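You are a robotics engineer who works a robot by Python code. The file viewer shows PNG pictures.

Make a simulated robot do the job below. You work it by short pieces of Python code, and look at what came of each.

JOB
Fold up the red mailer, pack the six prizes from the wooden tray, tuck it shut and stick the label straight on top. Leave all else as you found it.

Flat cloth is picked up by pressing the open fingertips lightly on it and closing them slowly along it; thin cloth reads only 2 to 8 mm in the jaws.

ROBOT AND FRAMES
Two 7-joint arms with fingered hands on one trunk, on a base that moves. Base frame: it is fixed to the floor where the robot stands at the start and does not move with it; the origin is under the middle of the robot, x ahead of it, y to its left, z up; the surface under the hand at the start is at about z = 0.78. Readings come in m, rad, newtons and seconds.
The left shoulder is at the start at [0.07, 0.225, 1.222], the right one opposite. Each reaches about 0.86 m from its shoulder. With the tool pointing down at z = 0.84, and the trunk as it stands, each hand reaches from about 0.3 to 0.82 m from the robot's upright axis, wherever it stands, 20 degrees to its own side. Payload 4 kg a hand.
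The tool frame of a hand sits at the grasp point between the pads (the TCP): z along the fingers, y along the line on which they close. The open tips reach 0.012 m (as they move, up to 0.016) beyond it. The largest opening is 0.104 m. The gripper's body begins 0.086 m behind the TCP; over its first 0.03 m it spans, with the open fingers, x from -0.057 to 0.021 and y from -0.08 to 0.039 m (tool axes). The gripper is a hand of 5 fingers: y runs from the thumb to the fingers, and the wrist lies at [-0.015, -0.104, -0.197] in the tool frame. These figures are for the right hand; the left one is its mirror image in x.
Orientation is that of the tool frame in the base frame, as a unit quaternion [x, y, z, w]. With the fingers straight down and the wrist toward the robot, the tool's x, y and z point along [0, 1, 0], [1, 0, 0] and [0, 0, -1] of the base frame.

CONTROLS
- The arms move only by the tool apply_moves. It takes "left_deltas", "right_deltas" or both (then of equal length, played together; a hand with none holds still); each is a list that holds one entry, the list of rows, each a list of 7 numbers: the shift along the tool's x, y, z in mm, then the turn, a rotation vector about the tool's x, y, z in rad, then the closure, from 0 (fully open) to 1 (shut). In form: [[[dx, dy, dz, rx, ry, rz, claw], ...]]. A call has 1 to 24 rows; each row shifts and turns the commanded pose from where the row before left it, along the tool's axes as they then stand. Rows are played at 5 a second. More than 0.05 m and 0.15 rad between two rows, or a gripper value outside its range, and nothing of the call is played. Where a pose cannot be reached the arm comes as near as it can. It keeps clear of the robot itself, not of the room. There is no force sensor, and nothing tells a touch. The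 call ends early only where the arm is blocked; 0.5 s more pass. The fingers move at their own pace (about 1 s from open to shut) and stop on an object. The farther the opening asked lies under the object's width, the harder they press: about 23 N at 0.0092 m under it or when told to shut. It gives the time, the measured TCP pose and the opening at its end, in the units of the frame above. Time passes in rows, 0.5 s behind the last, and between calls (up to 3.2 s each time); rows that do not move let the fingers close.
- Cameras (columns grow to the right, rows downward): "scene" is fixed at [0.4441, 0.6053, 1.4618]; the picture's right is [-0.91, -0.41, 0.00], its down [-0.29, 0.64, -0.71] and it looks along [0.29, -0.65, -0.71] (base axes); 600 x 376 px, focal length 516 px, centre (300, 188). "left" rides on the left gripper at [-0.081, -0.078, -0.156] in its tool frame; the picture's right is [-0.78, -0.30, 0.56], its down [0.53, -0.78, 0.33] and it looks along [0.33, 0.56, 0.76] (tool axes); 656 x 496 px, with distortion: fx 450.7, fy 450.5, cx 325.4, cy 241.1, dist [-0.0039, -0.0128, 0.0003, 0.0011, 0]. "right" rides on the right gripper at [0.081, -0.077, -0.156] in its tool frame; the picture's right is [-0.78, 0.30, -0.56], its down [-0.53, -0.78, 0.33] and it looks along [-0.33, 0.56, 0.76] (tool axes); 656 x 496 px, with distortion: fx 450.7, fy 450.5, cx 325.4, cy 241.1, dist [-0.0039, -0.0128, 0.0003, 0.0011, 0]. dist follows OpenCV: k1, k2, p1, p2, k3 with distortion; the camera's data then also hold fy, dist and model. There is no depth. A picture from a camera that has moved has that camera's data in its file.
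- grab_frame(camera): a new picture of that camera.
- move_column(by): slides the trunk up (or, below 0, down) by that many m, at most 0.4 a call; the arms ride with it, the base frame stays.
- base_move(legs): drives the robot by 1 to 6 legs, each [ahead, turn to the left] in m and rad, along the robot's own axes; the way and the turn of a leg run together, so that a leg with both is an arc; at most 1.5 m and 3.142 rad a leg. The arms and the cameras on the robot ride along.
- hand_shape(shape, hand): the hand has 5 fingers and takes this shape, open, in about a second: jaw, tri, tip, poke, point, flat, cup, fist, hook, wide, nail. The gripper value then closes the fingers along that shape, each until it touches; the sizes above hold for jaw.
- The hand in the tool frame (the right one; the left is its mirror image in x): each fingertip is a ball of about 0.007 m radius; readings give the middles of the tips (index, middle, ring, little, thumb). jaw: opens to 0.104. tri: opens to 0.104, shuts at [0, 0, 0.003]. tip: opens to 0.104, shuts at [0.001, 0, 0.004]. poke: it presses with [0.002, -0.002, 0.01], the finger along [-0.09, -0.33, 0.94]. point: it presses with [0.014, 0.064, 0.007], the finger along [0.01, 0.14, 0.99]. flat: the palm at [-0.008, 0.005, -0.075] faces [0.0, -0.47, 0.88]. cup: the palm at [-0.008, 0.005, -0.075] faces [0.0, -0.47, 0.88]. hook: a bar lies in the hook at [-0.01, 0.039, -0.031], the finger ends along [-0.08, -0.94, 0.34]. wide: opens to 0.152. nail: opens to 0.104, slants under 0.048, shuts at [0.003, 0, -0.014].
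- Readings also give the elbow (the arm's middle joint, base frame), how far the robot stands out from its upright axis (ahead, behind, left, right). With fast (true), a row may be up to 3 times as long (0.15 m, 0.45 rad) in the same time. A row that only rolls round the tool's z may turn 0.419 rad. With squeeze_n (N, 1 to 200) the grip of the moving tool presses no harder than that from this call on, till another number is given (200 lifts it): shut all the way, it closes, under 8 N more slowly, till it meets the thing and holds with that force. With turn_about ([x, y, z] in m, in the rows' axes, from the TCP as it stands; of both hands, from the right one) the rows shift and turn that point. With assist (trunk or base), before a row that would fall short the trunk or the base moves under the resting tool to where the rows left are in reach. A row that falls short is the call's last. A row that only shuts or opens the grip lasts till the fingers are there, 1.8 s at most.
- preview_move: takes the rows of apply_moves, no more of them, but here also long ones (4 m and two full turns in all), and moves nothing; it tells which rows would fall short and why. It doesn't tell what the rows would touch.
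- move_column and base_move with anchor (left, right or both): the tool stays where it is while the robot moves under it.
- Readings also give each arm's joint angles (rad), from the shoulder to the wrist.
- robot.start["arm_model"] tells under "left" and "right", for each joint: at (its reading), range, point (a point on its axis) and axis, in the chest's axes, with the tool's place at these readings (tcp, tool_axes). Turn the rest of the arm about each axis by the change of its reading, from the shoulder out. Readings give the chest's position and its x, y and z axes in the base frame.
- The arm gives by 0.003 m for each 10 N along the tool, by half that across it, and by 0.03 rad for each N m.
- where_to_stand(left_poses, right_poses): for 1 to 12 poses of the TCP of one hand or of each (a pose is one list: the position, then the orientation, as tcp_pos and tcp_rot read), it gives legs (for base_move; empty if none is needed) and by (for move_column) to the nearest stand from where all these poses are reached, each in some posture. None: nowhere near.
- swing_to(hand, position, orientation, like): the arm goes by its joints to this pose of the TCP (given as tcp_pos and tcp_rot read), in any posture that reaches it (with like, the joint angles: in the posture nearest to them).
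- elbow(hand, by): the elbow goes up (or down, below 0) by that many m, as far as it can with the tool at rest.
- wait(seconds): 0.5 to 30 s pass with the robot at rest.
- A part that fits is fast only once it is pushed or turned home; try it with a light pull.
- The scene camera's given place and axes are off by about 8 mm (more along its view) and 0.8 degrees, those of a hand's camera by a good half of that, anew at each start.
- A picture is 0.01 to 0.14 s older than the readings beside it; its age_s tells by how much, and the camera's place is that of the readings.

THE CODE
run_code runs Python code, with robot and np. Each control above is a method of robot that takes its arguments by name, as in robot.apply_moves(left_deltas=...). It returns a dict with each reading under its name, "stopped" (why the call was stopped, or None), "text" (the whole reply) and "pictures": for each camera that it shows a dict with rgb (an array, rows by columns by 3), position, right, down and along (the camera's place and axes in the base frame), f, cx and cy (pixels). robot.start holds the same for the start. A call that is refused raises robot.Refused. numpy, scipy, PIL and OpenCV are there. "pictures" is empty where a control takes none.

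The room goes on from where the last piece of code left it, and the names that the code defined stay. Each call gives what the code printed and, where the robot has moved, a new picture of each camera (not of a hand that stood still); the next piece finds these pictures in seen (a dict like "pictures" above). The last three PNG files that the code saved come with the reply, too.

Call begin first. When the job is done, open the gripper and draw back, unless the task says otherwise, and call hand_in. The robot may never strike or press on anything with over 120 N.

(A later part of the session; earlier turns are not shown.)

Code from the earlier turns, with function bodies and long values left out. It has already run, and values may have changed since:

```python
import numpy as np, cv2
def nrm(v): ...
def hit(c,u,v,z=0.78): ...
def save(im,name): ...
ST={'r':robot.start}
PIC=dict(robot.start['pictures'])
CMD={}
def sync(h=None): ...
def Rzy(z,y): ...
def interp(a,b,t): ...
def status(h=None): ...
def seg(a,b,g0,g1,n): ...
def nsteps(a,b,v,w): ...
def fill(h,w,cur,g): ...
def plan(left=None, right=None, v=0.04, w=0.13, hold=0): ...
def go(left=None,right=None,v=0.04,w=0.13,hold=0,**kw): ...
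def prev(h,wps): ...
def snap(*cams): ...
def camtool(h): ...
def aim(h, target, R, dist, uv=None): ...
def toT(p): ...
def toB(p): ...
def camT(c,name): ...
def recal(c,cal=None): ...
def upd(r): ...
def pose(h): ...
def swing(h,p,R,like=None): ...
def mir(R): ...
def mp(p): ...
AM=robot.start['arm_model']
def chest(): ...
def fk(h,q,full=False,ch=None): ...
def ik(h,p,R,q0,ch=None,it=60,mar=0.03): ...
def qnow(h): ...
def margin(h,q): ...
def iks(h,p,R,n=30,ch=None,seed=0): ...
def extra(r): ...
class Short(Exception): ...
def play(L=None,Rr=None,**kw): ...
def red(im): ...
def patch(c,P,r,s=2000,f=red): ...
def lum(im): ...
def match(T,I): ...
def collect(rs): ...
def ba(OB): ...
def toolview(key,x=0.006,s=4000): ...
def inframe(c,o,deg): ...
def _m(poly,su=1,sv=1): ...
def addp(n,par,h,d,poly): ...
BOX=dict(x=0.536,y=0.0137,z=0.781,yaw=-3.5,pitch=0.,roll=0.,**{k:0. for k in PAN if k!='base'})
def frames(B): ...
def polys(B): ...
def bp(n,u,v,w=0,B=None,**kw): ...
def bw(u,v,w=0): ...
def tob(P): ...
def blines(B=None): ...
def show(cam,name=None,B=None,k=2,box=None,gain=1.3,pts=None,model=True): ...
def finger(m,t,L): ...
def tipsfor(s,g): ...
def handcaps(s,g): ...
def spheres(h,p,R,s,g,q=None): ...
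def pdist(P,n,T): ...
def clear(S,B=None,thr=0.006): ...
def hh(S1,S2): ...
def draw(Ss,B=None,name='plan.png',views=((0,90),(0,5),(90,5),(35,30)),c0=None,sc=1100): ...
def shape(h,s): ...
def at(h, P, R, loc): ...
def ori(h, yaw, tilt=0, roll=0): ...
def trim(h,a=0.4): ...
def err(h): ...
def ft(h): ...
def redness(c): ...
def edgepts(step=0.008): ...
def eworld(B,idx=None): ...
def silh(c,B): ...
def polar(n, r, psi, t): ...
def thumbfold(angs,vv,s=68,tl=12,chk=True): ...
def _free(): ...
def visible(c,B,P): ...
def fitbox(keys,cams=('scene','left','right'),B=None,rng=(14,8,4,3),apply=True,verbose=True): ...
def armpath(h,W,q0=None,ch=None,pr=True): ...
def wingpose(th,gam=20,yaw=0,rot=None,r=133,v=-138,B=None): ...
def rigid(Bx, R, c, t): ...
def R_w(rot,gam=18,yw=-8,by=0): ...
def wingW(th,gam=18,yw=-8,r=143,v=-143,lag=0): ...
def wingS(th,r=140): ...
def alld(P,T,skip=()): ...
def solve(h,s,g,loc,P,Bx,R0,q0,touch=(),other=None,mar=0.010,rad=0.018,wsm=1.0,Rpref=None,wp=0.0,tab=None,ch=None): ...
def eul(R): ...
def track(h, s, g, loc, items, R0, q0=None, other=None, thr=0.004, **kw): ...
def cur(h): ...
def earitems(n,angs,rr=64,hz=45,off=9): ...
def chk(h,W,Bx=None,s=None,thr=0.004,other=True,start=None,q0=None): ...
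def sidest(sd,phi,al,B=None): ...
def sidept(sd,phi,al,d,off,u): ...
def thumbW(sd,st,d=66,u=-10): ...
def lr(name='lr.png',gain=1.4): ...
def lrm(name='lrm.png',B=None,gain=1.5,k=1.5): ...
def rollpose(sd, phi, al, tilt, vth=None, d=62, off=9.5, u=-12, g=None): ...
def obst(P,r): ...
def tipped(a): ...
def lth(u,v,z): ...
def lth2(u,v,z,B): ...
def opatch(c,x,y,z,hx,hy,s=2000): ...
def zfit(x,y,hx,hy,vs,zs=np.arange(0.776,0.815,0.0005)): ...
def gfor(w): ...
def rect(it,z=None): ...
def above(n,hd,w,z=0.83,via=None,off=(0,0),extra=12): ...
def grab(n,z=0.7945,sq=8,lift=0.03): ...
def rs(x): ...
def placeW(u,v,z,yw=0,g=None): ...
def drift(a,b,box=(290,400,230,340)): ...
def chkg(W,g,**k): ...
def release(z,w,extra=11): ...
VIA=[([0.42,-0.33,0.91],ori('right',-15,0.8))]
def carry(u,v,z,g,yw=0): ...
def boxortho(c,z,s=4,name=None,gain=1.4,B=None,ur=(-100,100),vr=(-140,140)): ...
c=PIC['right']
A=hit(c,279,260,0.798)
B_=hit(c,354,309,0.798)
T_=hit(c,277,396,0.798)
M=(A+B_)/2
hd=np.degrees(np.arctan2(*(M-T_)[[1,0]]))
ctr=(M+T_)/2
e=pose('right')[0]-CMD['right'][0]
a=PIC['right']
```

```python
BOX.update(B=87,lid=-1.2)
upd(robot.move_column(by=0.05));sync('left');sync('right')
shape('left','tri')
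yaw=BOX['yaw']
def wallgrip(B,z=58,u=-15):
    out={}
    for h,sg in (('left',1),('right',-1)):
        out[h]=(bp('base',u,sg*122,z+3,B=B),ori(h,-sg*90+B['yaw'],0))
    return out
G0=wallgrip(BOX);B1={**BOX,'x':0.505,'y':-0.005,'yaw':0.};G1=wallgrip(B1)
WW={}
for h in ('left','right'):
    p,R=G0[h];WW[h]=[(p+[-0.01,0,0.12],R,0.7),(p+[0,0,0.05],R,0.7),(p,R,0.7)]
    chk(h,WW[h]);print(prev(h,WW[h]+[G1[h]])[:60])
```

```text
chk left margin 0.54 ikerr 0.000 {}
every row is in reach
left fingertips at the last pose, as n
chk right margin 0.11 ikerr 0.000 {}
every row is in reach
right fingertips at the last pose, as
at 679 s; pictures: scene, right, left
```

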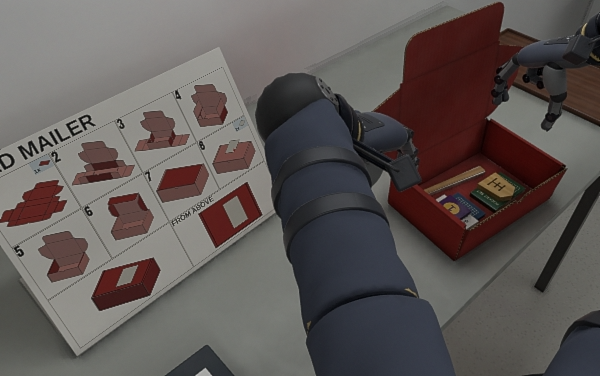

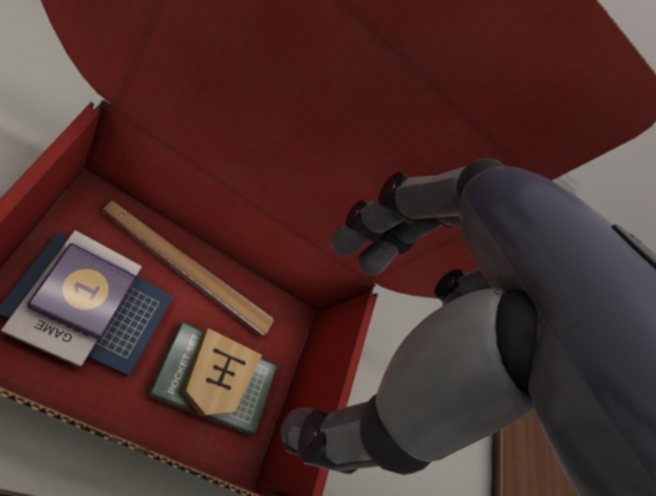

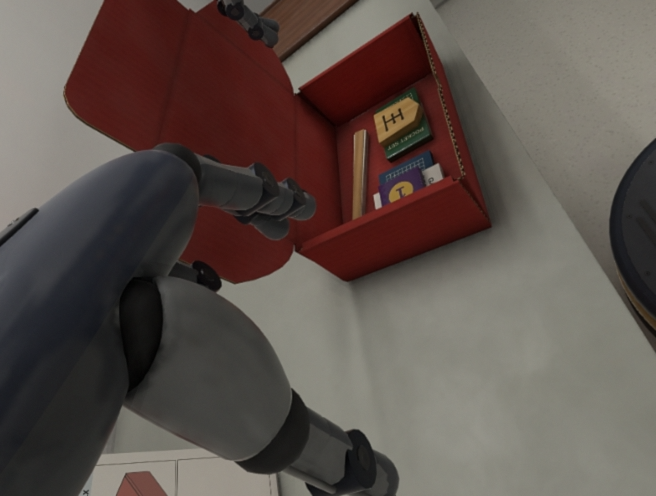

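```python
HS={'left':'L','right':'R'};SG={'left':1,'right':-1}
def lidst(th,om=None,ta=None,B=None):
    B=dict(B or BOX);B['lid']=180-th-B['B']
    if om is not None: B['wL']=B['wR']=om
    if ta is not None: B['tuck']=ta
    return B
def lidax(B):
    R=frames(B)['lid'][0];return R[:,0],R[:,1],-R[:,2]   # s, v, outer normal
def wingpinch(h,B,psi,s=105,t=58,pitch=0,off=0,loc=(0,0,3)):
    S,Vv,N=lidax(B);C=-SG[h]*Vv;a=np.radians(psi)
    z=np.sin(a)*N+np.cos(a)*C;y=np.cos(a)*N-np.sin(a)*C
    z=z*np.cos(np.radians(pitch))-S*np.sin(np.radians(pitch))
    R=Rzy(z,y);return (at(h,bp('w'+HS[h],164+s,SG[h]*(114.5+t),-off,B=B),R,loc),R)
def corner(h,B,s=115,t=48,vf=80,offt=9.,offf=9.,pitch=0):
    S,Vv,N=lidax(B);T=bp('w'+HS[h],164+s,SG[h]*(114.5+t),-offt,B=B);Fp=bp('lid',164+s,SG[h]*vf,-offf,B=B)
    y=nrm(Fp-T);z=np.cross(S,y)*(1 if h=='right' else -1);z=z*np.cos(np.radians(pitch))-S*np.sin(np.radians(pitch));R=Rzy(z,y)
    half=np.linalg.norm(Fp-T)*500;return (at(h,(T+Fp)/2,R,[0,0,3.5]),R,float(np.clip((59-half)/52,0,1)))
def tuckpinch(B,tilt,a=60,v=0,roll=0):
    R=ori('right',B['yaw'],tilt,roll);return (at('right',bp('tuck',325+a,v,0,B=B),R,[0,0,3]),R)
def rep(h,lab,w,B,q=None,s='tri',other=None,ch=None,thr=0.005):
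    g=w[2] if len(w)>2 else 0.95
    if q is None:
        qs=[x for x in iks(h,w[0],w[1],n=14,ch=ch) if x[5]<0] or iks(h,w[0],w[1],n=14,ch=ch)
        if not qs: print(h,lab,'NO IK');return None,None
        q=qs[0];e=0
    else: q,e=ik(h,w[0],w[1],q,ch)
    S=spheres(h,w[0],w[1],s,g,q) if ch is None else spheres(h,w[0],w[1],s,g)
    print(h[0],lab,np.round(w[0],3),'g%.2f'%g,'m%.2f'%margin(h,q),'E%.3f'%e if e>1e-3 else '',np.round(q,1),clear(S,B,thr)[:4],'room',round(obst(S[0],S[1]).min()*1000),hh(S,other) if other is not None else '')
    return q,S
q=None
for th,ta,tl in [(92,0,25),(82,12,35),(85,40,55),(88,70,72),(88,98,85)]:
    B=lidst(th,0,ta,B1);q,S=rep('right',('tuck',th,ta),tuckpinch(B,tl),B,q)
Q={'left':None,'right':None};SS=[]
for th,om,psi in [(92,0,22),(86,12,30),(88,35,45),(90,60,60),(90,80,66),(90,100,70)]:
    B=lidst(th,om,62,B1);So=None
    for h in ('left','right'): Q[h],S=rep(h,('wing',th,om),wingpinch(h,B,psi),B,Q[h],other=So);So=S
Q={'left':None,'right':None}
for th,om in [(92,62),(92,94),(70,94),(50,94),(36,90)]:
    B=lidst(th,om,62,B1)
    for h in ('left','right'): Q[h],S=rep(h,('corner',th,om),corner(h,B),B,Q[h])
```

```text
r ('tuck', 92, 0) [ 0.598 -0.005  1.086] g0.95 m0.42  [ 1.4  0.4 -1.4  1.9  0.4 -1.6  1.4] [('tuck', 'f0', -1), ('tuck', 'th', 1), ('tuck', 'f1', 2)] room 292 
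r ('tuck', 82, 12) [ 0.547 -0.005  1.081] g0.95 m0.26  [ 1.4  0.4 -1.5  2.1  0.1 -1.7  1.5] [('tuck', 'th', 1), ('tuck', 'f1', 2), ('tuck', 'f0', 2)] room 286 
r ('tuck', 85, 40) [ 0.532 -0.005  1.067] g0.95 m0.17  [ 1.3  0.3 -1.8  2.1 -0.4 -1.8  1.7] [('tuck', 'th', 1), ('tuck', 'f1', 2), ('tuck', 'f0', 3)] room 263 
r ('tuck', 88, 70) [ 0.526 -0.005  1.043] g0.95 m0.09  [ 1.2  0.3 -2.   2.  -0.8 -1.9  1.8] [('tuck', 'f1', 2), ('tuck', 'th', 2), ('tuck', 'f0', 3)] room 173 
r ('tuck', 88, 98) [ 0.524 -0.005  1.014] g0.95 m0.03  [ 1.1  0.2 -2.1  1.8 -1.  -2.   1.9] [('tuck', 'f1', 1), ('tuck', 'th', 1), ('tuck', 'f0', 2)] room 95 
l ('wing', 92, 0) [0.594 0.17  0.968] g0.95 m0.79  [ 0.1  0.4 -0.1  1.7  1.5 -0.4  0.5] [('wL', 'th', 1), ('wL', 'f0', 1), ('wL', 'f1', 2)] room 97 
r ('wing', 92, 0) [ 0.594 -0.18   0.968] g0.95 m0.81  [ 0.1  0.4 -0.1  1.7  1.5 -0.5  0.5] [('wR', 'th', 1), ('wR', 'f0', 1), ('wR', 'f1', 2)] room 98 (323, 'th', 'th')
l ('wing', 86, 12) [0.57  0.169 0.967] g0.95 m0.70  [-0.   0.3 -0.1  1.8  1.5 -0.3  0.4] [('wL', 'th', 1), ('wL', 'f1', 2), ('wL', 'f0', 2)] room 89 
r ('wing', 86, 12) [ 0.57  -0.179  0.967] g0.95 m0.71  [-0.   0.3 -0.1  1.8  1.6 -0.3  0.3] [('wR', 'th', 1), ('wR', 'f1', 2), ('wR', 'f0', 2)] room 89 (318, 'th', 'th')
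l ('wing', 88, 35) [0.552 0.159 0.967] g0.95 m0.29  [-0.2 -0.1  0.1  2.   0.9 -0.3  0.6] [('wL', 'th', 1), ('wL', 'f1', 2), ('wL', 'f0', 3)] room 90 
r ('wing', 88, 35) [ 0.552 -0.169  0.967] g0.95 m0.28  [-0.2 -0.1  0.1  2.   0.9 -0.3  0.6] [('wR', 'th', 1), ('wR', 'f1', 2), ('wR', 'f0', 3)] room 90 (257, 'upper', 'upper')
l ('wing', 90, 60) [0.538 0.14  0.968] g0.95 m0.03  [-0.3 -0.4  0.   2.  -0.1 -0.2  1.3] [('wL', 'f1', 2), ('wL', 'th', 2), ('wL', 'f0', 3)] room 106 
r ('wing', 90, 60) [ 0.538 -0.15   0.968] g0.95 m0.03  [-0.3 -0.4  0.   2.   0.  -0.2  1.2] [('wR', 'f1', 2), ('wR', 'th', 2), ('wR', 'f0', 3)] room 105 (91, 'upper', 'upper')
l ('wing', 90, 80) [0.531 0.121 0.968] g0.95 m0.04  [-0.3 -0.4 -0.1  2.  -1.3 -0.3  2.5] [('wL', 'f1', 1), ('wL', 'th', 1), ('wL', 'f0', 2)] room 107 
r ('wing', 90, 80) [ 0.531 -0.131  0.968] g0.95 m0.03  [-0.3 -0.4 -0.1  2.  -1.2 -0.2  2.4] [('wR', 'f1', 1), ('wR', 'th', 1), ('wR', 'f0', 2)] room 107 (89, 'upper', 'upper')
l ('wing', 90, 100) [0.531 0.1   0.968] g0.95 m0.03  [-0.3 -0.4 -0.2  2.  -1.6 -0.4  2.7] [('wL', 'th', -1), ('wL', 'f1', 0), ('wL', 'f0', 1)] room 107 
r ('wing', 90, 100) [ 0.531 -0.11   0.968] g0.95 m0.03  [-0.3 -0.4 -0.2  2.  -1.6 -0.4  2.7] [('wR', 'th', -1), ('wR', 'f1', 0), ('wR', 'f0', 1)] room 107 (46, 'fore', 'fore')
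left ('corner', 92, 62) NO IK
right ('corner', 92, 62) NO IK
l ('corner', 92, 94) [0.578 0.098 0.978] g0.46 m0.57  [ 0.8  0.4 -0.5  0.8  2.2 -1.4 -0.1] [('lid', 'f1', 1), ('lid', 'f0', 2), ('wL', 'th', 2)] room 92 
r ('corner', 92, 94) [ 0.578 -0.108  0.978] g0.46 m0.56  [ 0.8  0.4 -0.6  0.8  2.3 -1.4 -0.1] [('lid', 'f1', 1), ('lid', 'f0', 2), ('wR', 'th', 2)] room 123 
l ('corner', 70, 94) [0.535 0.098 0.965] g0.46 m0.62  [ 0.6  0.4 -0.4  1.1  2.2 -1.4 -0.4] [('lid', 'f1', 1), ('lid', 'f0', 2), ('wL', 'th', 2)] room 124 
r ('corner', 70, 94) [ 0.535 -0.108  0.965] g0.46 m0.57  [ 0.7  0.5 -0.6  1.1  2.3 -1.4 -0.4] [('lid', 'f1', 1), ('lid', 'f0', 2), ('wR', 'th', 2)] room 121 
l ('corner', 50, 94) [0.504 0.098 0.94 ] g0.46 m0.63  [ 0.5  0.5 -0.4  1.2  2.2 -1.4 -0.7] [('lid', 'f1', 1), ('lid', 'f0', 2), ('wL', 'th', 2)] room 114 
r ('corner', 50, 94) [ 0.504 -0.108  0.94 ] g0.46 m0.60  [ 0.5  0.5 -0.5  1.2  2.3 -1.3 -0.8] [('lid', 'f1', 1), ('lid', 'f0', 2), ('wR', 'th', 2)] room 108 
l ('corner', 36, 90) [0.488 0.1   0.916] g0.45 m0.60  [ 0.4  0.5 -0.4  1.3  2.1 -1.4 -0.9] [('lid', 'f1', 0), ('lid', 'f0', 1), ('wL', 'th', 2)] room 104 
r ('corner', 36, 90) [ 0.488 -0.11   0.916] g0.45 m0.64  [ 0.5  0.5 -0.5  1.2  2.2 -1.4 -1. ] [('lid', 'f1', 0), ('lid', 'f0', 1), ('wR', 'th', 2)] room 100
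at 679 s; pictures: none, as the robot has not moved
```

```python
cp,cR=chest()
for dz in (0,0.08,-0.08):
  ch=(cp+[0,0,dz],cR)
  for om,psi,pit in [(0,22,0),(0,22,25),(100,70,0),(100,70,25),(100,55,0),(100,55,25)]:
    B=lidst(90,om,62,B1);w=wingpinch('right',B,psi,pitch=pit)
    qs=[q for q in iks('right',*w,n=25,ch=ch) if q[1]>0.35]
    print(dz,om,psi,pit,[(round(margin('right',q),2),np.round(q,1).tolist()) for q in qs[:2]])
print(np.round(AM['right']['range'],2).tolist())
```

```text
0 0 22 0 [(np.float64(0.82), [0.8, 1.0, -1.4, 1.7, 1.5, 0.5, 1.2]), (np.float64(0.82), [0.5, 1.0, -1.0, 1.7, 1.3, 0.3, 1.2])]
0 0 22 25 [(np.float64(0.63), [0.8, 1.1, -1.2, 1.9, 0.2, -0.3, 2.4]), (np.float64(0.63), [0.3, 0.8, -0.5, 1.9, 0.8, -0.5, 1.4])]
0 100 70 0 [(np.float64(0.55), [0.3, 0.4, -1.0, 2.0, 2.0, 1.4, -0.1]), (np.float64(0.04), [0.8, 0.5, -1.7, 2.0, -0.7, -1.8, -3.0])]
0 100 70 25 [(np.float64(0.37), [0.4, 0.4, -1.0, 2.1, -0.6, -1.6, 2.5]), (np.float64(0.33), [0.4, 0.4, -1.0, 2.1, -0.6, -1.7, 2.5])]
0 100 55 0 [(np.float64(0.48), [0.2, 0.6, -0.9, 2.0, 2.1, 1.0, -0.1]), (np.float64(0.1), [0.0, 0.4, -0.7, 2.0, -1.1, -0.8, 2.9])]
0 100 55 25 [(np.float64(0.31), [0.5, 0.6, -1.0, 2.2, -0.4, -1.4, 2.5]), (np.float64(0.31), [0.1, 0.4, -0.6, 2.2, -0.5, -1.2, 2.2])]
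0.08 0 22 0 [(np.float64(1.06), [0.6, 0.9, -1.3, 1.5, 1.2, 0.5, 1.4]), (np.float64(1.06), [0.6, 0.9, -1.2, 1.5, 1.1, 0.5, 1.4])]
0.08 0 22 25 [(np.float64(0.81), [0.3, 0.8, -0.7, 1.7, 0.6, -0.2, 1.5]), (np.float64(0.81), [0.3, 0.8, -0.6, 1.7, 0.8, -0.3, 1.3])]
0.08 100 70 0 [(np.float64(0.16), [0.6, 0.5, -1.6, 1.7, -0.9, -1.7, -2.8]), (np.float64(0.09), [0.5, 0.5, -1.5, 1.7, -1.0, -1.6, -2.9])]
0.08 100 70 25 [(np.float64(0.4), [0.4, 0.5, -1.1, 1.9, 2.5, 1.5, -0.4]), (np.float64(0.22), [0.4, 0.5, -1.2, 1.9, -0.6, -1.6, 2.8])]
0.08 100 55 0 [(np.float64(0.73), [-0.0, 0.4, -0.7, 1.8, 1.8, 0.8, 0.1]), (np.float64(0.19), [0.5, 0.6, -1.5, 1.8, -1.0, -1.3, -2.8])]
0.08 100 55 25 [(np.float64(0.37), [0.3, 0.6, -1.0, 2.0, -0.6, -1.2, 2.6]), (np.float64(0.31), [0.4, 0.6, -1.1, 2.0, 2.6, 1.2, -0.4])]
-0.08 0 22 0 [(np.float64(0.64), [0.8, 1.1, -1.2, 1.9, 1.9, 0.3, 0.9]), (np.float64(0.64), [0.5, 1.0, -0.8, 1.9, 2.1, 0.1, 0.5])]
-0.08 0 22 25 [(np.float64(0.52), [0.9, 1.1, -1.1, 2.0, 0.5, -0.4, 2.1]), (np.float64(0.52), [0.4, 0.9, -0.5, 2.0, 0.8, -0.7, 1.5])]
-0.08 100 70 0 [(np.float64(0.36), [0.3, 0.4, -0.9, 2.2, 2.1, 1.4, -0.4]), (np.float64(0.36), [0.4, 0.5, -1.1, 2.2, 2.2, 1.5, -0.3])]
-0.08 100 70 25 [(np.float64(0.09), [0.7, 0.5, -1.1, 2.2, -0.4, -1.9, 2.5]), (np.float64(0.05), [0.8, 0.5, -1.2, 2.2, 2.8, 1.9, -0.6])]
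-0.08 100 55 0 [(np.float64(0.29), [0.4, 0.7, -1.0, 2.2, 2.4, 1.2, -0.3]), (np.float64(0.29), [0.3, 0.6, -0.9, 2.2, 2.4, 1.2, -0.3])]
-0.08 100 55 25 [(np.float64(0.18), [0.4, 0.5, -0.8, 2.3, -0.3, -1.5, 2.2]), (np.float64(0.18), [0.4, 0.4, -0.7, 2.3, -0.3, -1.5, 2.1])]
[[-1.15, 2.97], [-0.4, 2.57], [-2.57, 2.57], [0.03, 2.51], [-2.86, 2.86], [-2.01, 2.01], [-3.0, 3.0]]
at 679 s; pictures: none, as the robot has not moved
```

```python
go(left=WW['left'][:2],right=WW['right'][:2],v=0.03,hold=1)
snap();fitbox(['x','y','yaw'],cams=('left','right'));status()
G0=wallgrip(BOX)
go(left=[G0['left']+(0.7,)],right=[G0['right']+(0.7,)],v=0.015)
go(left=[(None,None,1.0)],right=[(None,None,1.0)],hold=3,squeeze_n=12);status()
Bs=[{**BOX,**{k:BOX[k]+(B1[k]-BOX[k])*t for k in ('x','y','yaw')}} for t in (0.25,0.5,0.75,1)]
go(left=[wallgrip(b)['left'] for b in Bs],right=[wallgrip(b)['right'] for b in Bs],v=0.007,hold=1);status()
go(left=[(None,None,0.72)],right=[(None,None,0.72)],hold=2)
BOX.update(x=B1['x'],y=B1['y'],yaw=0.)
G=wallgrip(BOX,z=150,u=-30)
go(left=[wallgrip(BOX,z=100)['left'],G['left']],right=[wallgrip(BOX,z=100)['right'],G['right']],v=0.025)
snap();fitbox(['x','y','yaw','F','B','lid']);lrm()
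```

```text
fit x=0.4436(0.1) y=-0.0273(0.1) yaw=-7.5(0.1) med 0.82 [('left', 121), ('right', 102)]
left p=[0.4418 0.0944 0.8934] gap=0.0313 q=[ 1.12  0.82 -1.41  1.83  1.71 -1.01 -0.85] err(mm)=[-2.  -1.   1.4] ang=0.003
right p=[ 0.4111 -0.1463  0.8916] gap=0.0309 q=[ 1.41  1.02 -1.83  2.04  1.66 -0.68 -0.59] err(mm)=[-0.1  0.2 -0.4] ang=0.004
left p=[0.4429 0.0942 0.844 ] gap=0.0057 q=[ 1.03  0.78 -1.43  1.75  1.67 -0.95 -0.93] err(mm)=[-1.9 -1.5  2. ] ang=0.003
right p=[ 0.4135 -0.1464  0.842 ] gap=0.0049 q=[ 1.3   0.97 -1.85  1.95  1.62 -0.6  -0.64] err(mm)=[ 0.8 -0.2 -0. ] ang=0.005
left p=[0.4883 0.1151 0.8441] gap=0.0058 q=[ 1.07  0.78 -1.42  1.62  1.72 -0.94 -0.93] err(mm)=[-1.7 -1.9  2.1] ang=0.008
right p=[ 0.4896 -0.1282  0.8436] gap=0.0035 q=[ 1.29  0.77 -1.74  1.61  1.92 -0.78 -1.  ] err(mm)=[-0.4 -1.2  1.6] ang=0.003
fit x=0.5029(0.2) y=-0.005(0.1) yaw=-0.1(0.1) F=86.7(0.2) B=84.6(0.3) lid=0.8(0.5) med 0.46 [('scene', 187), ('left', 107), ('right', 110)]
at 696 s; pictures: scene, right, left, lrm.png
```

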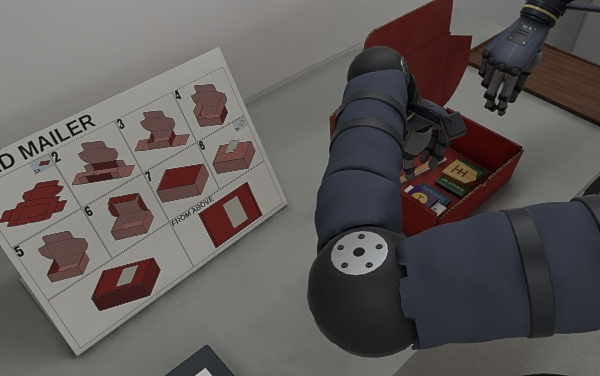

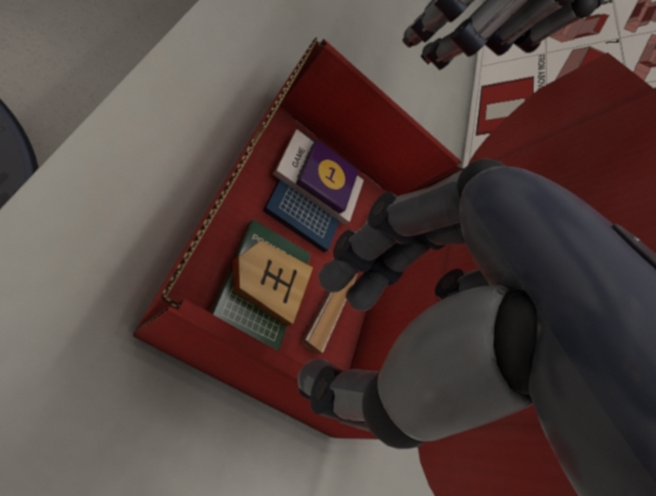

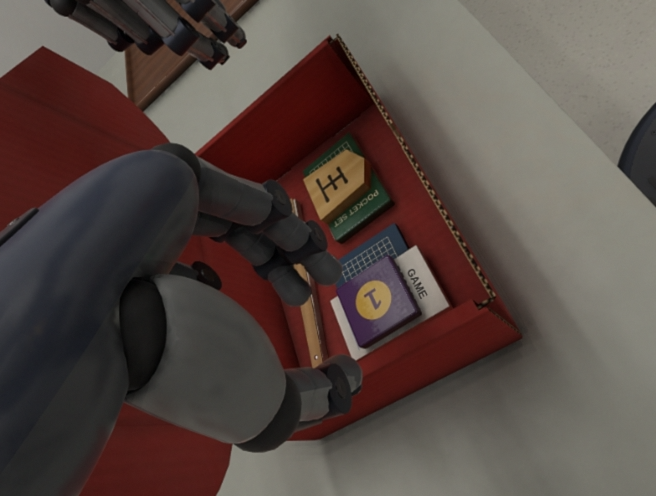

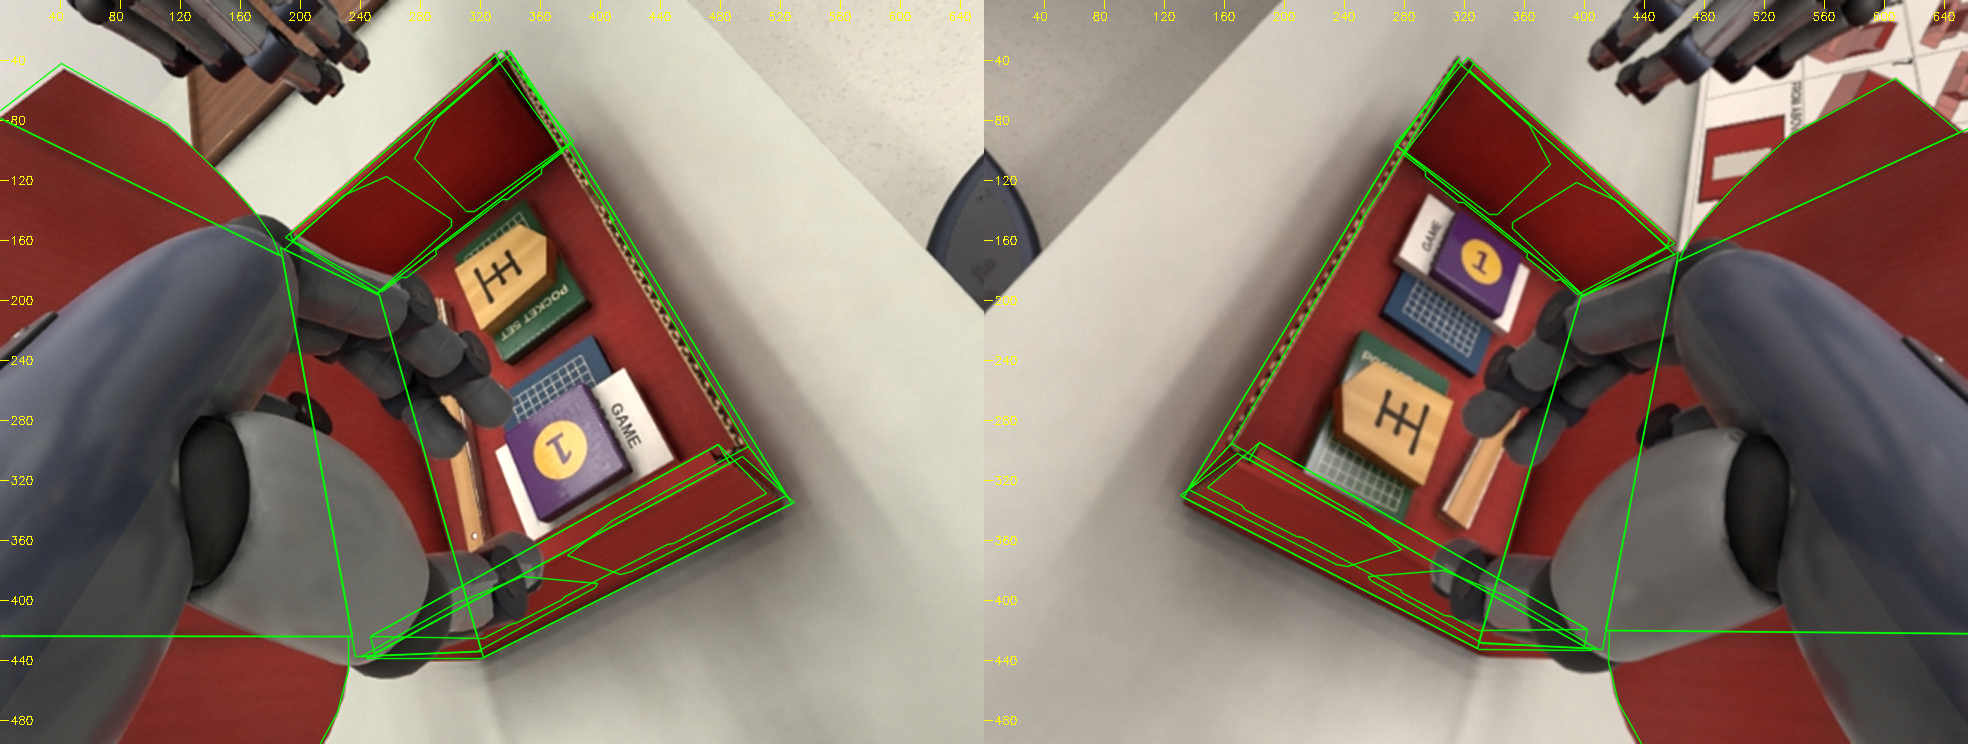

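```python
BOX.update(B=85.5,lid=0)
cp,cR=chest()
TS=[(94.5,0,20),(84,8,30),(82,20,42),(84,40,58),(86,60,70),(87,80,78),(88,98,85)]
for roll in (20,30):
  q=None
  for th,ta,tl in TS:
    B=lidst(th,0,ta);q,S=rep('right',('tuck',roll,th,ta),tuckpinch(B,tl,a=61,v=-10,roll=roll),B,q,s='tip',thr=0.008)
```

```text
r ('tuck', 20, 94.5, 0) [ 0.608 -0.016  1.087] g0.95 m0.60  [ 1.   0.4 -0.9  1.9  0.4 -1.4  1.1] [('tuck', 'f0', -3), ('tuck', 'th', 0)] room 206 
r ('tuck', 20, 84, 8) [ 0.558 -0.016  1.084] g0.95 m0.35  [ 0.8  0.4 -0.9  2.2  0.1 -1.4  1.2] [('tuck', 'f0', -2), ('tuck', 'th', 1)] room 179 
r ('tuck', 20, 82, 20) [ 0.538 -0.016  1.078] g0.95 m0.27  [ 0.7  0.5 -1.   2.2 -0.2 -1.2  1.3] [('tuck', 'f0', -2), ('tuck', 'th', 1)] room 160 
r ('tuck', 20, 84, 40) [ 0.528 -0.016  1.067] g0.95 m0.30  [ 0.5  0.5 -1.1  2.2 -0.7 -1.   1.4] [('tuck', 'f0', -2), ('tuck', 'th', 1)] room 143 
r ('tuck', 20, 86, 60) [ 0.523 -0.016  1.051] g0.95 m0.41  [ 0.4  0.5 -1.1  2.1 -1.2 -0.9  1.7] [('tuck', 'f0', -2), ('tuck', 'th', 1)] room 124 
r ('tuck', 20, 87, 80) [ 0.52  -0.016  1.032] g0.95 m0.54  [ 0.4  0.5 -1.1  2.  -1.5 -0.9  1.9] [('tuck', 'f0', -2), ('tuck', 'th', 1)] room 115 
r ('tuck', 20, 88, 98) [ 0.523 -0.016  1.013] g0.95 m0.69  [ 0.4  0.5 -1.1  1.8 -1.8 -0.9  2.1] [('tuck', 'f0', -2), ('tuck', 'th', 1)] room 93 
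r ('tuck', 30, 94.5, 0) [ 0.608 -0.017  1.087] g0.95 m0.59  [ 0.9  0.5 -0.8  1.9  0.5 -1.2  1.2] [('tuck', 'f0', -3), ('tuck', 'th', 0), ('tuck', 'f2', 5), ('tuck', 'f1', 6)] room 197 
r ('tuck', 30, 84, 8) [ 0.558 -0.017  1.084] g0.95 m0.35  [ 0.8  0.5 -0.9  2.2  0.2 -1.1  1.3] [('tuck', 'f0', -2), ('tuck', 'th', 1), ('tuck', 'f2', 4), ('tuck', 'f3', 6)] room 174 
r ('tuck', 30, 82, 20) [ 0.539 -0.017  1.078] g0.95 m0.27  [ 0.6  0.6 -0.9  2.2 -0.1 -1.   1.3] [('tuck', 'f0', -2), ('tuck', 'th', 1), ('tuck', 'f2', 4), ('tuck', 'f3', 6)] room 159 
r ('tuck', 30, 84, 40) [ 0.528 -0.017  1.067] g0.95 m0.32  [ 0.4  0.5 -0.9  2.2 -0.6 -0.7  1.4] [('tuck', 'f0', -2), ('tuck', 'th', 1), ('tuck', 'f2', 4), ('tuck', 'f3', 6)] room 126 
r ('tuck', 30, 86, 60) [ 0.523 -0.017  1.051] g0.95 m0.43  [ 0.2  0.4 -0.7  2.1 -1.2 -0.4  1.7] [('tuck', 'f0', -2), ('tuck', 'th', 1), ('tuck', 'f2', 4), ('tuck', 'f3', 5)] room 114 
r ('tuck', 30, 87, 80) [ 0.52  -0.017  1.032] g0.95 m0.56  [ 0.1  0.4 -0.7  2.  -1.9 -0.4  2.3] [('tuck', 'f0', -2), ('tuck', 'th', 1), ('tuck', 'f2', 4), ('tuck', 'f3', 6)] room 104 
r ('tuck', 30, 88, 98) [ 0.523 -0.017  1.013] g0.95 m0.46  [ 0.2  0.5 -0.9  1.8 -2.1 -0.7  2.5] [('tuck', 'f0', -2), ('tuck', 'th', 1), ('tuck', 'f2', 5), ('tuck', 'f3', 7)] room 92
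at 696 s; pictures: none, as the robot has not moved
```

```python
B0=lidst(94.5,0,0);p1,R1=tuckpinch(B0,20,a=61,v=-10,roll=20)
p,R=CMD['right'];pl,Rl=CMD['left']
RLc=ori('left',-80,45);PLc=aim('left',[0.55,0,1.0],RLc,0.40,uv=(430,200));print(PLc)
WL=[(pl+[-0.02,0.08,0.03],Rl,0.72),(PLc,RLc,0.72)]
WR=[(p+[-0.01,-0.02,0.1],ori('right',50,5),0.65),([0.50,-0.08,1.15],R1,0.65),(p1-R1[:,2]*0.05,R1,0.65)]
chk('left',WL);chk('right',WR,s='tip');print(prev('left',WL)[:30],prev('right',WR+[(p1,R1)])[:30])
go(left=WL,right=WR[:2],v=0.035)
shape('right','tip');go(right=[(None,None,0.65)],hold=2)
go(right=WR[2:],v=0.025,hold=1);snap();status()
fitbox(['x','y','yaw','lid','tuck']);lrm()
```

```text
[0.5514 0.2285 1.0276]
chk left margin 0.16 ikerr 0.000 {}
chk right margin 0.16 ikerr 0.000 {}
every row is in reach
left fin every row is in reach
right fi
left p=[0.5507 0.2275 1.0293] gap=0.0299 q=[ 0.84  1.01 -0.86  1.37  2.63 -1.17 -1.52] err(mm)=[-0.7 -1.   1.7] ang=0.005
right p=[ 0.5918 -0.0346  1.1319] gap=0.0359 q=[ 1.68  0.65 -1.56  1.99  0.72 -1.12  1.61] err(mm)=[ 0.2 -1.3  1. ] ang=0.005
fit x=0.5032(0.1) y=-0.0052(0.2) yaw=-0.3(0.1) lid=-0.8(0.1) tuck=0.8(0.4) med 0.43 [('scene', 332), ('left', 143), ('right', 31)]
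at 704 s; pictures: scene, right, left, lrm.png
```

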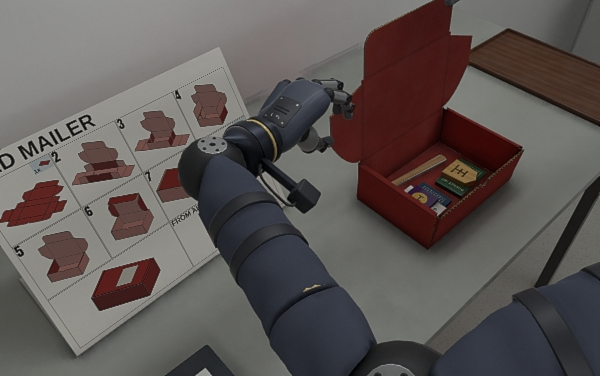

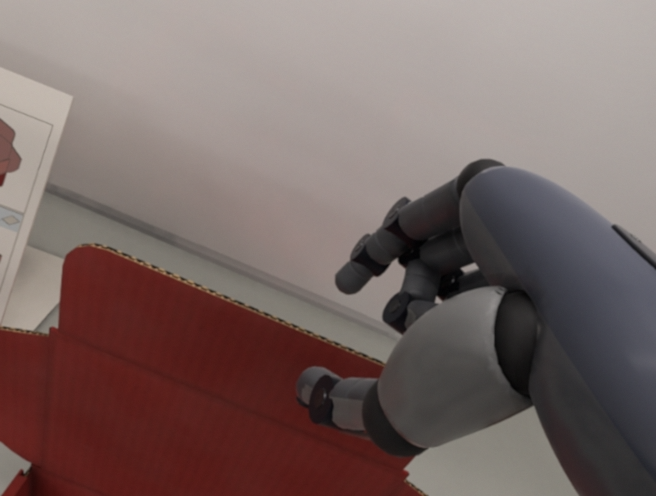

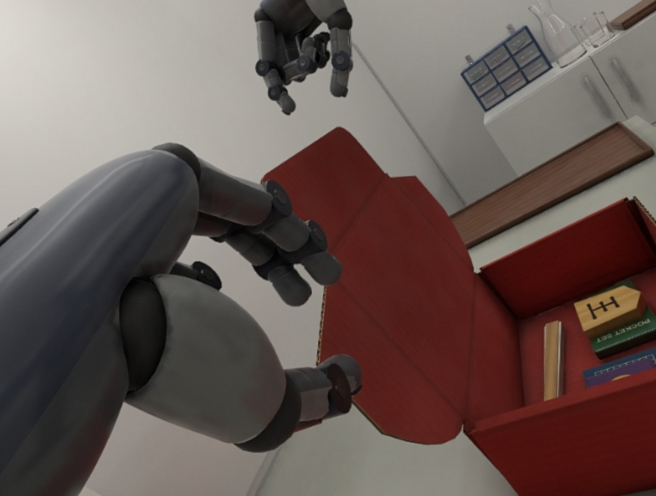

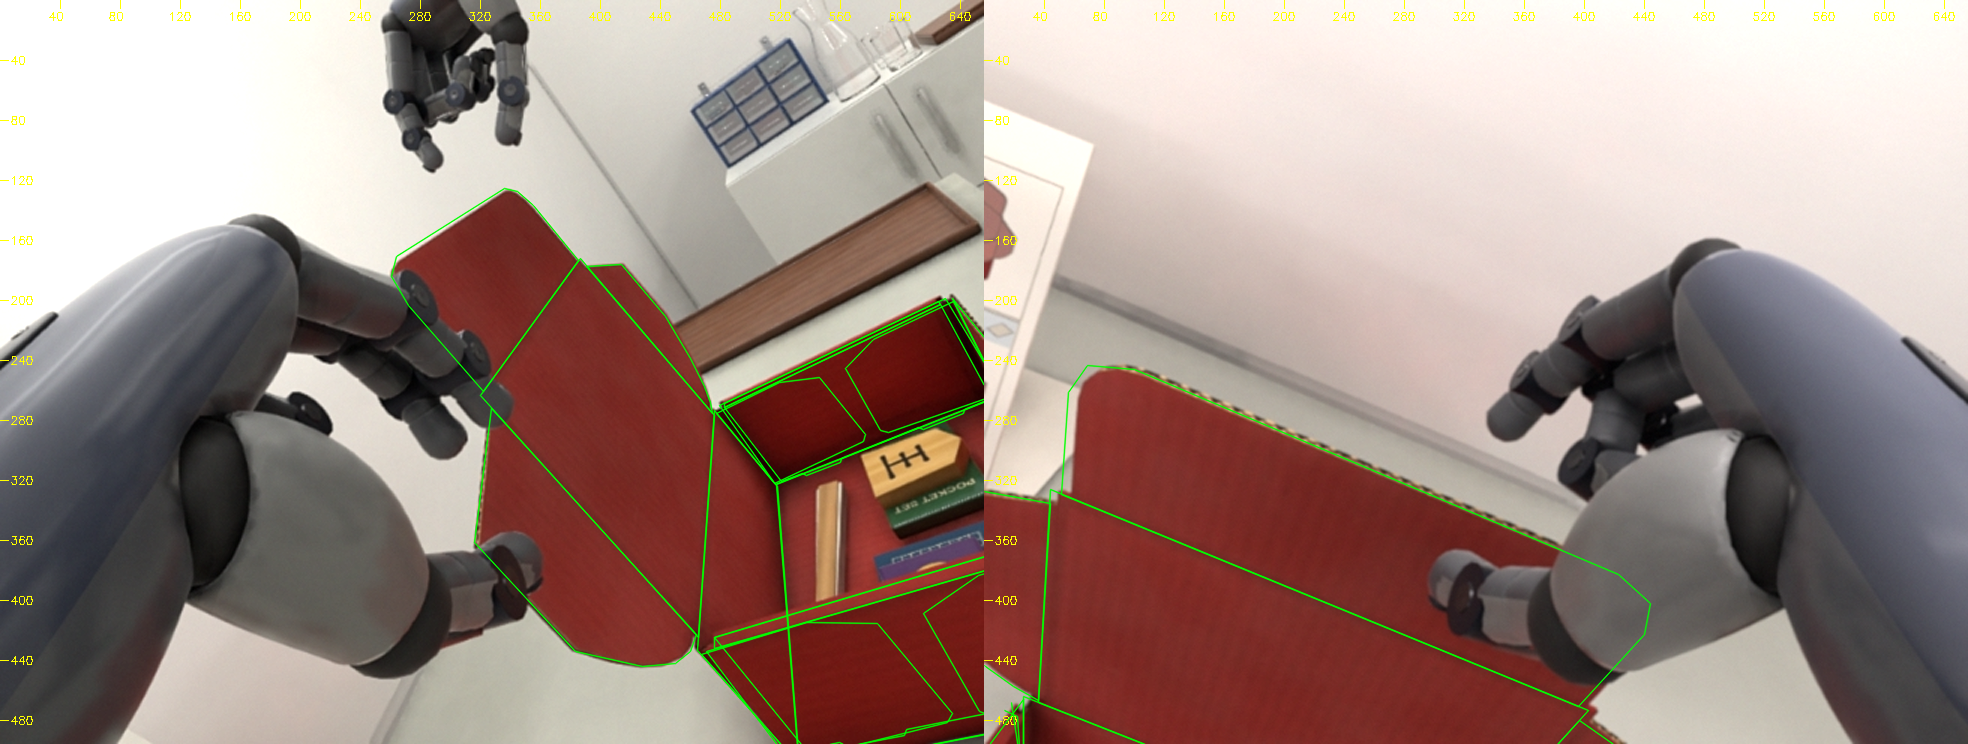

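```python
status()
BOX.update(tuck=0)
th0=180-BOX['B']-BOX['lid'];print(th0)
p1,R1=tuckpinch(lidst(th0,0,0),20,a=61,v=-10,roll=20)
go(right=[(p1,R1,0.65)],v=0.012)
go(right=[(None,None,1.0)],hold=3,squeeze_n=14);status('right');print(np.round(ft('right')[[0,4]],1))
snap('left');a=PIC['left']
TS=[(89,4,25),(84,9,31),(82,20,42)]
go(right=[tuckpinch(lidst(th,0,ta),tl,a=61,v=-10,roll=20) for th,ta,tl in TS],v=0.007,w=0.07)
snap();status('right')
BOX.update(lidst(82,0,20));fitbox(['x','y','yaw','lid','tuck']);lrm();save(a['rgb'],'a.png')
```

```text
left p=[0.5507 0.2275 1.0293] gap=0.0299 q=[ 0.84  1.01 -0.86  1.37  2.63 -1.17 -1.52] err(mm)=[-0.7 -1.   1.7] ang=0.005
right p=[ 0.5918 -0.0346  1.1319] gap=0.0359 q=[ 1.68  0.65 -1.56  1.99  0.72 -1.12  1.61] err(mm)=[ 0.2 -1.3  1. ] ang=0.005
95.3312878400237
right p=[ 0.6115 -0.0179  1.0881] gap=0.0000 q=[ 1.61  0.58 -1.61  1.91  0.61 -1.07  1.66] err(mm)=[ 0.2 -1.1  1.7] ang=0.007
[[ 0.7  6.6  4.3]
 [-0.5 -6.7  2.6]]
right p=[ 0.5401 -0.0183  1.0817] gap=0.0000 q=[ 1.44  0.63 -1.73  2.26 -0.1  -1.36  1.92] err(mm)=[ 1.4 -1.8  3.6] ang=0.004
fit x=0.5058(0.2) y=-0.0086(0.2) yaw=-0.8(0.1) lid=17.4(0.1) tuck=4.4(0.4) med 0.85 [('scene', 339), ('left', 148), ('right', 36)]
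at 712 s; pictures: scene, right, lrm.png, a.png
```

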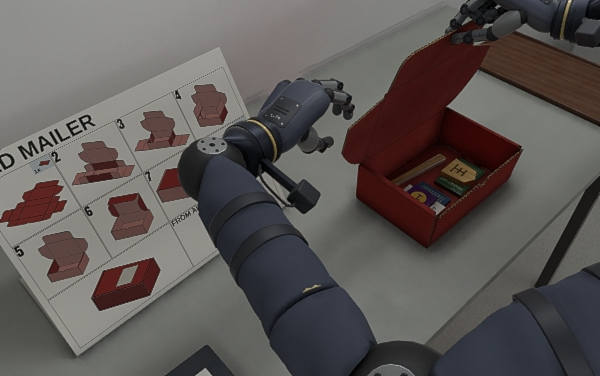

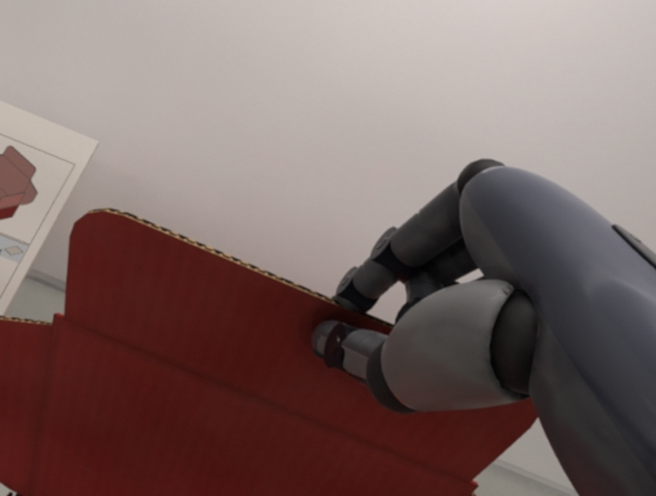

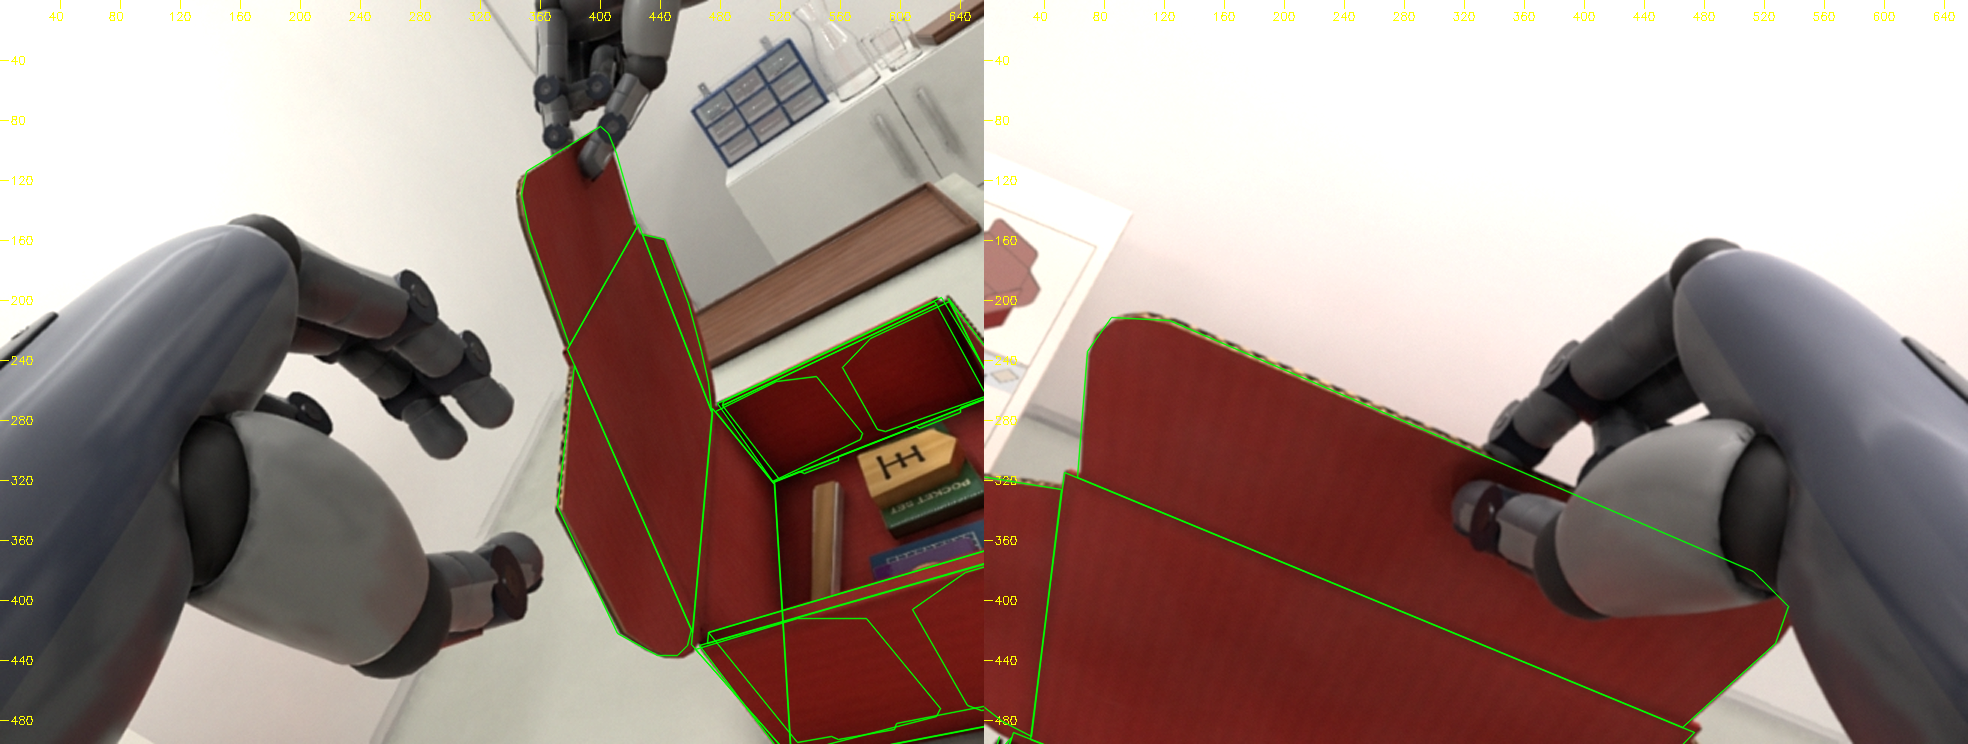

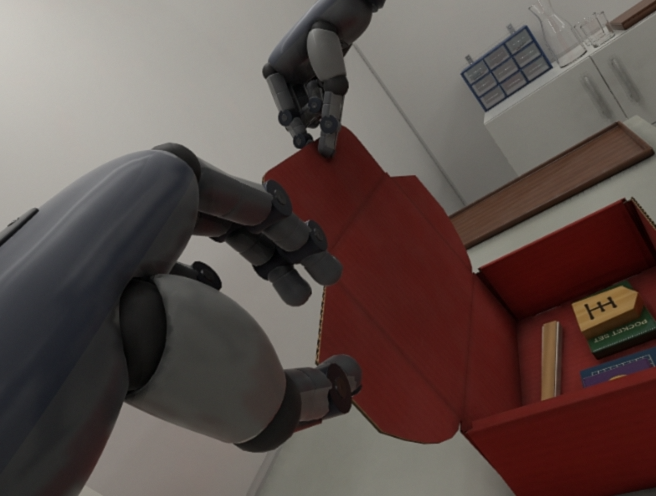

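```python
BOX.update(x=0.5032,y=-0.0055,yaw=-0.3)
def rtuck():
    p,R=pose('right');P=p+R@np.array([0,0,0.003]);H=bp('B',164,-10,0);d=P-H;return round(np.hypot(d[0],d[2])*1000,1)
print(rtuck())
for th,ta,tl in [(85,30,45),(87,40,50)]:
    go(right=[tuckpinch(lidst(th,0,ta),tl,a=61,v=-10,roll=20)],v=0.003,w=0.05,hold=1);print(err('right'),rtuck(),np.round(ft('right')[[0,4]],1).tolist())
snap();status('right')
BOX.update(lidst(84,0,32));fitbox(['lid','tuck'],rng=(24,14,8,4,3));lrm()
```

```text
222.5
[-1.2 -1.7  4.3] 220.5 [[0.7, 8.0, 4.2], [1.4, -5.4, 2.4]]
[-1.7 -2.6  7.6] 219.2 [[0.5, 9.2, 4.6], [0.9, -2.1, 1.3]]
right p=[ 0.5377 -0.0193  1.0776] gap=0.0002 q=[ 1.37  0.63 -1.78  2.25 -0.34 -1.38  1.95] err(mm)=[-1.7 -2.6  7.6] ang=0.007
fit lid=15.2(0.1) tuck=10.4(0.3) med 1.0 [('scene', 328), ('left', 146), ('right', 17)]
at 713 s; pictures: scene, right, lrm.png
```

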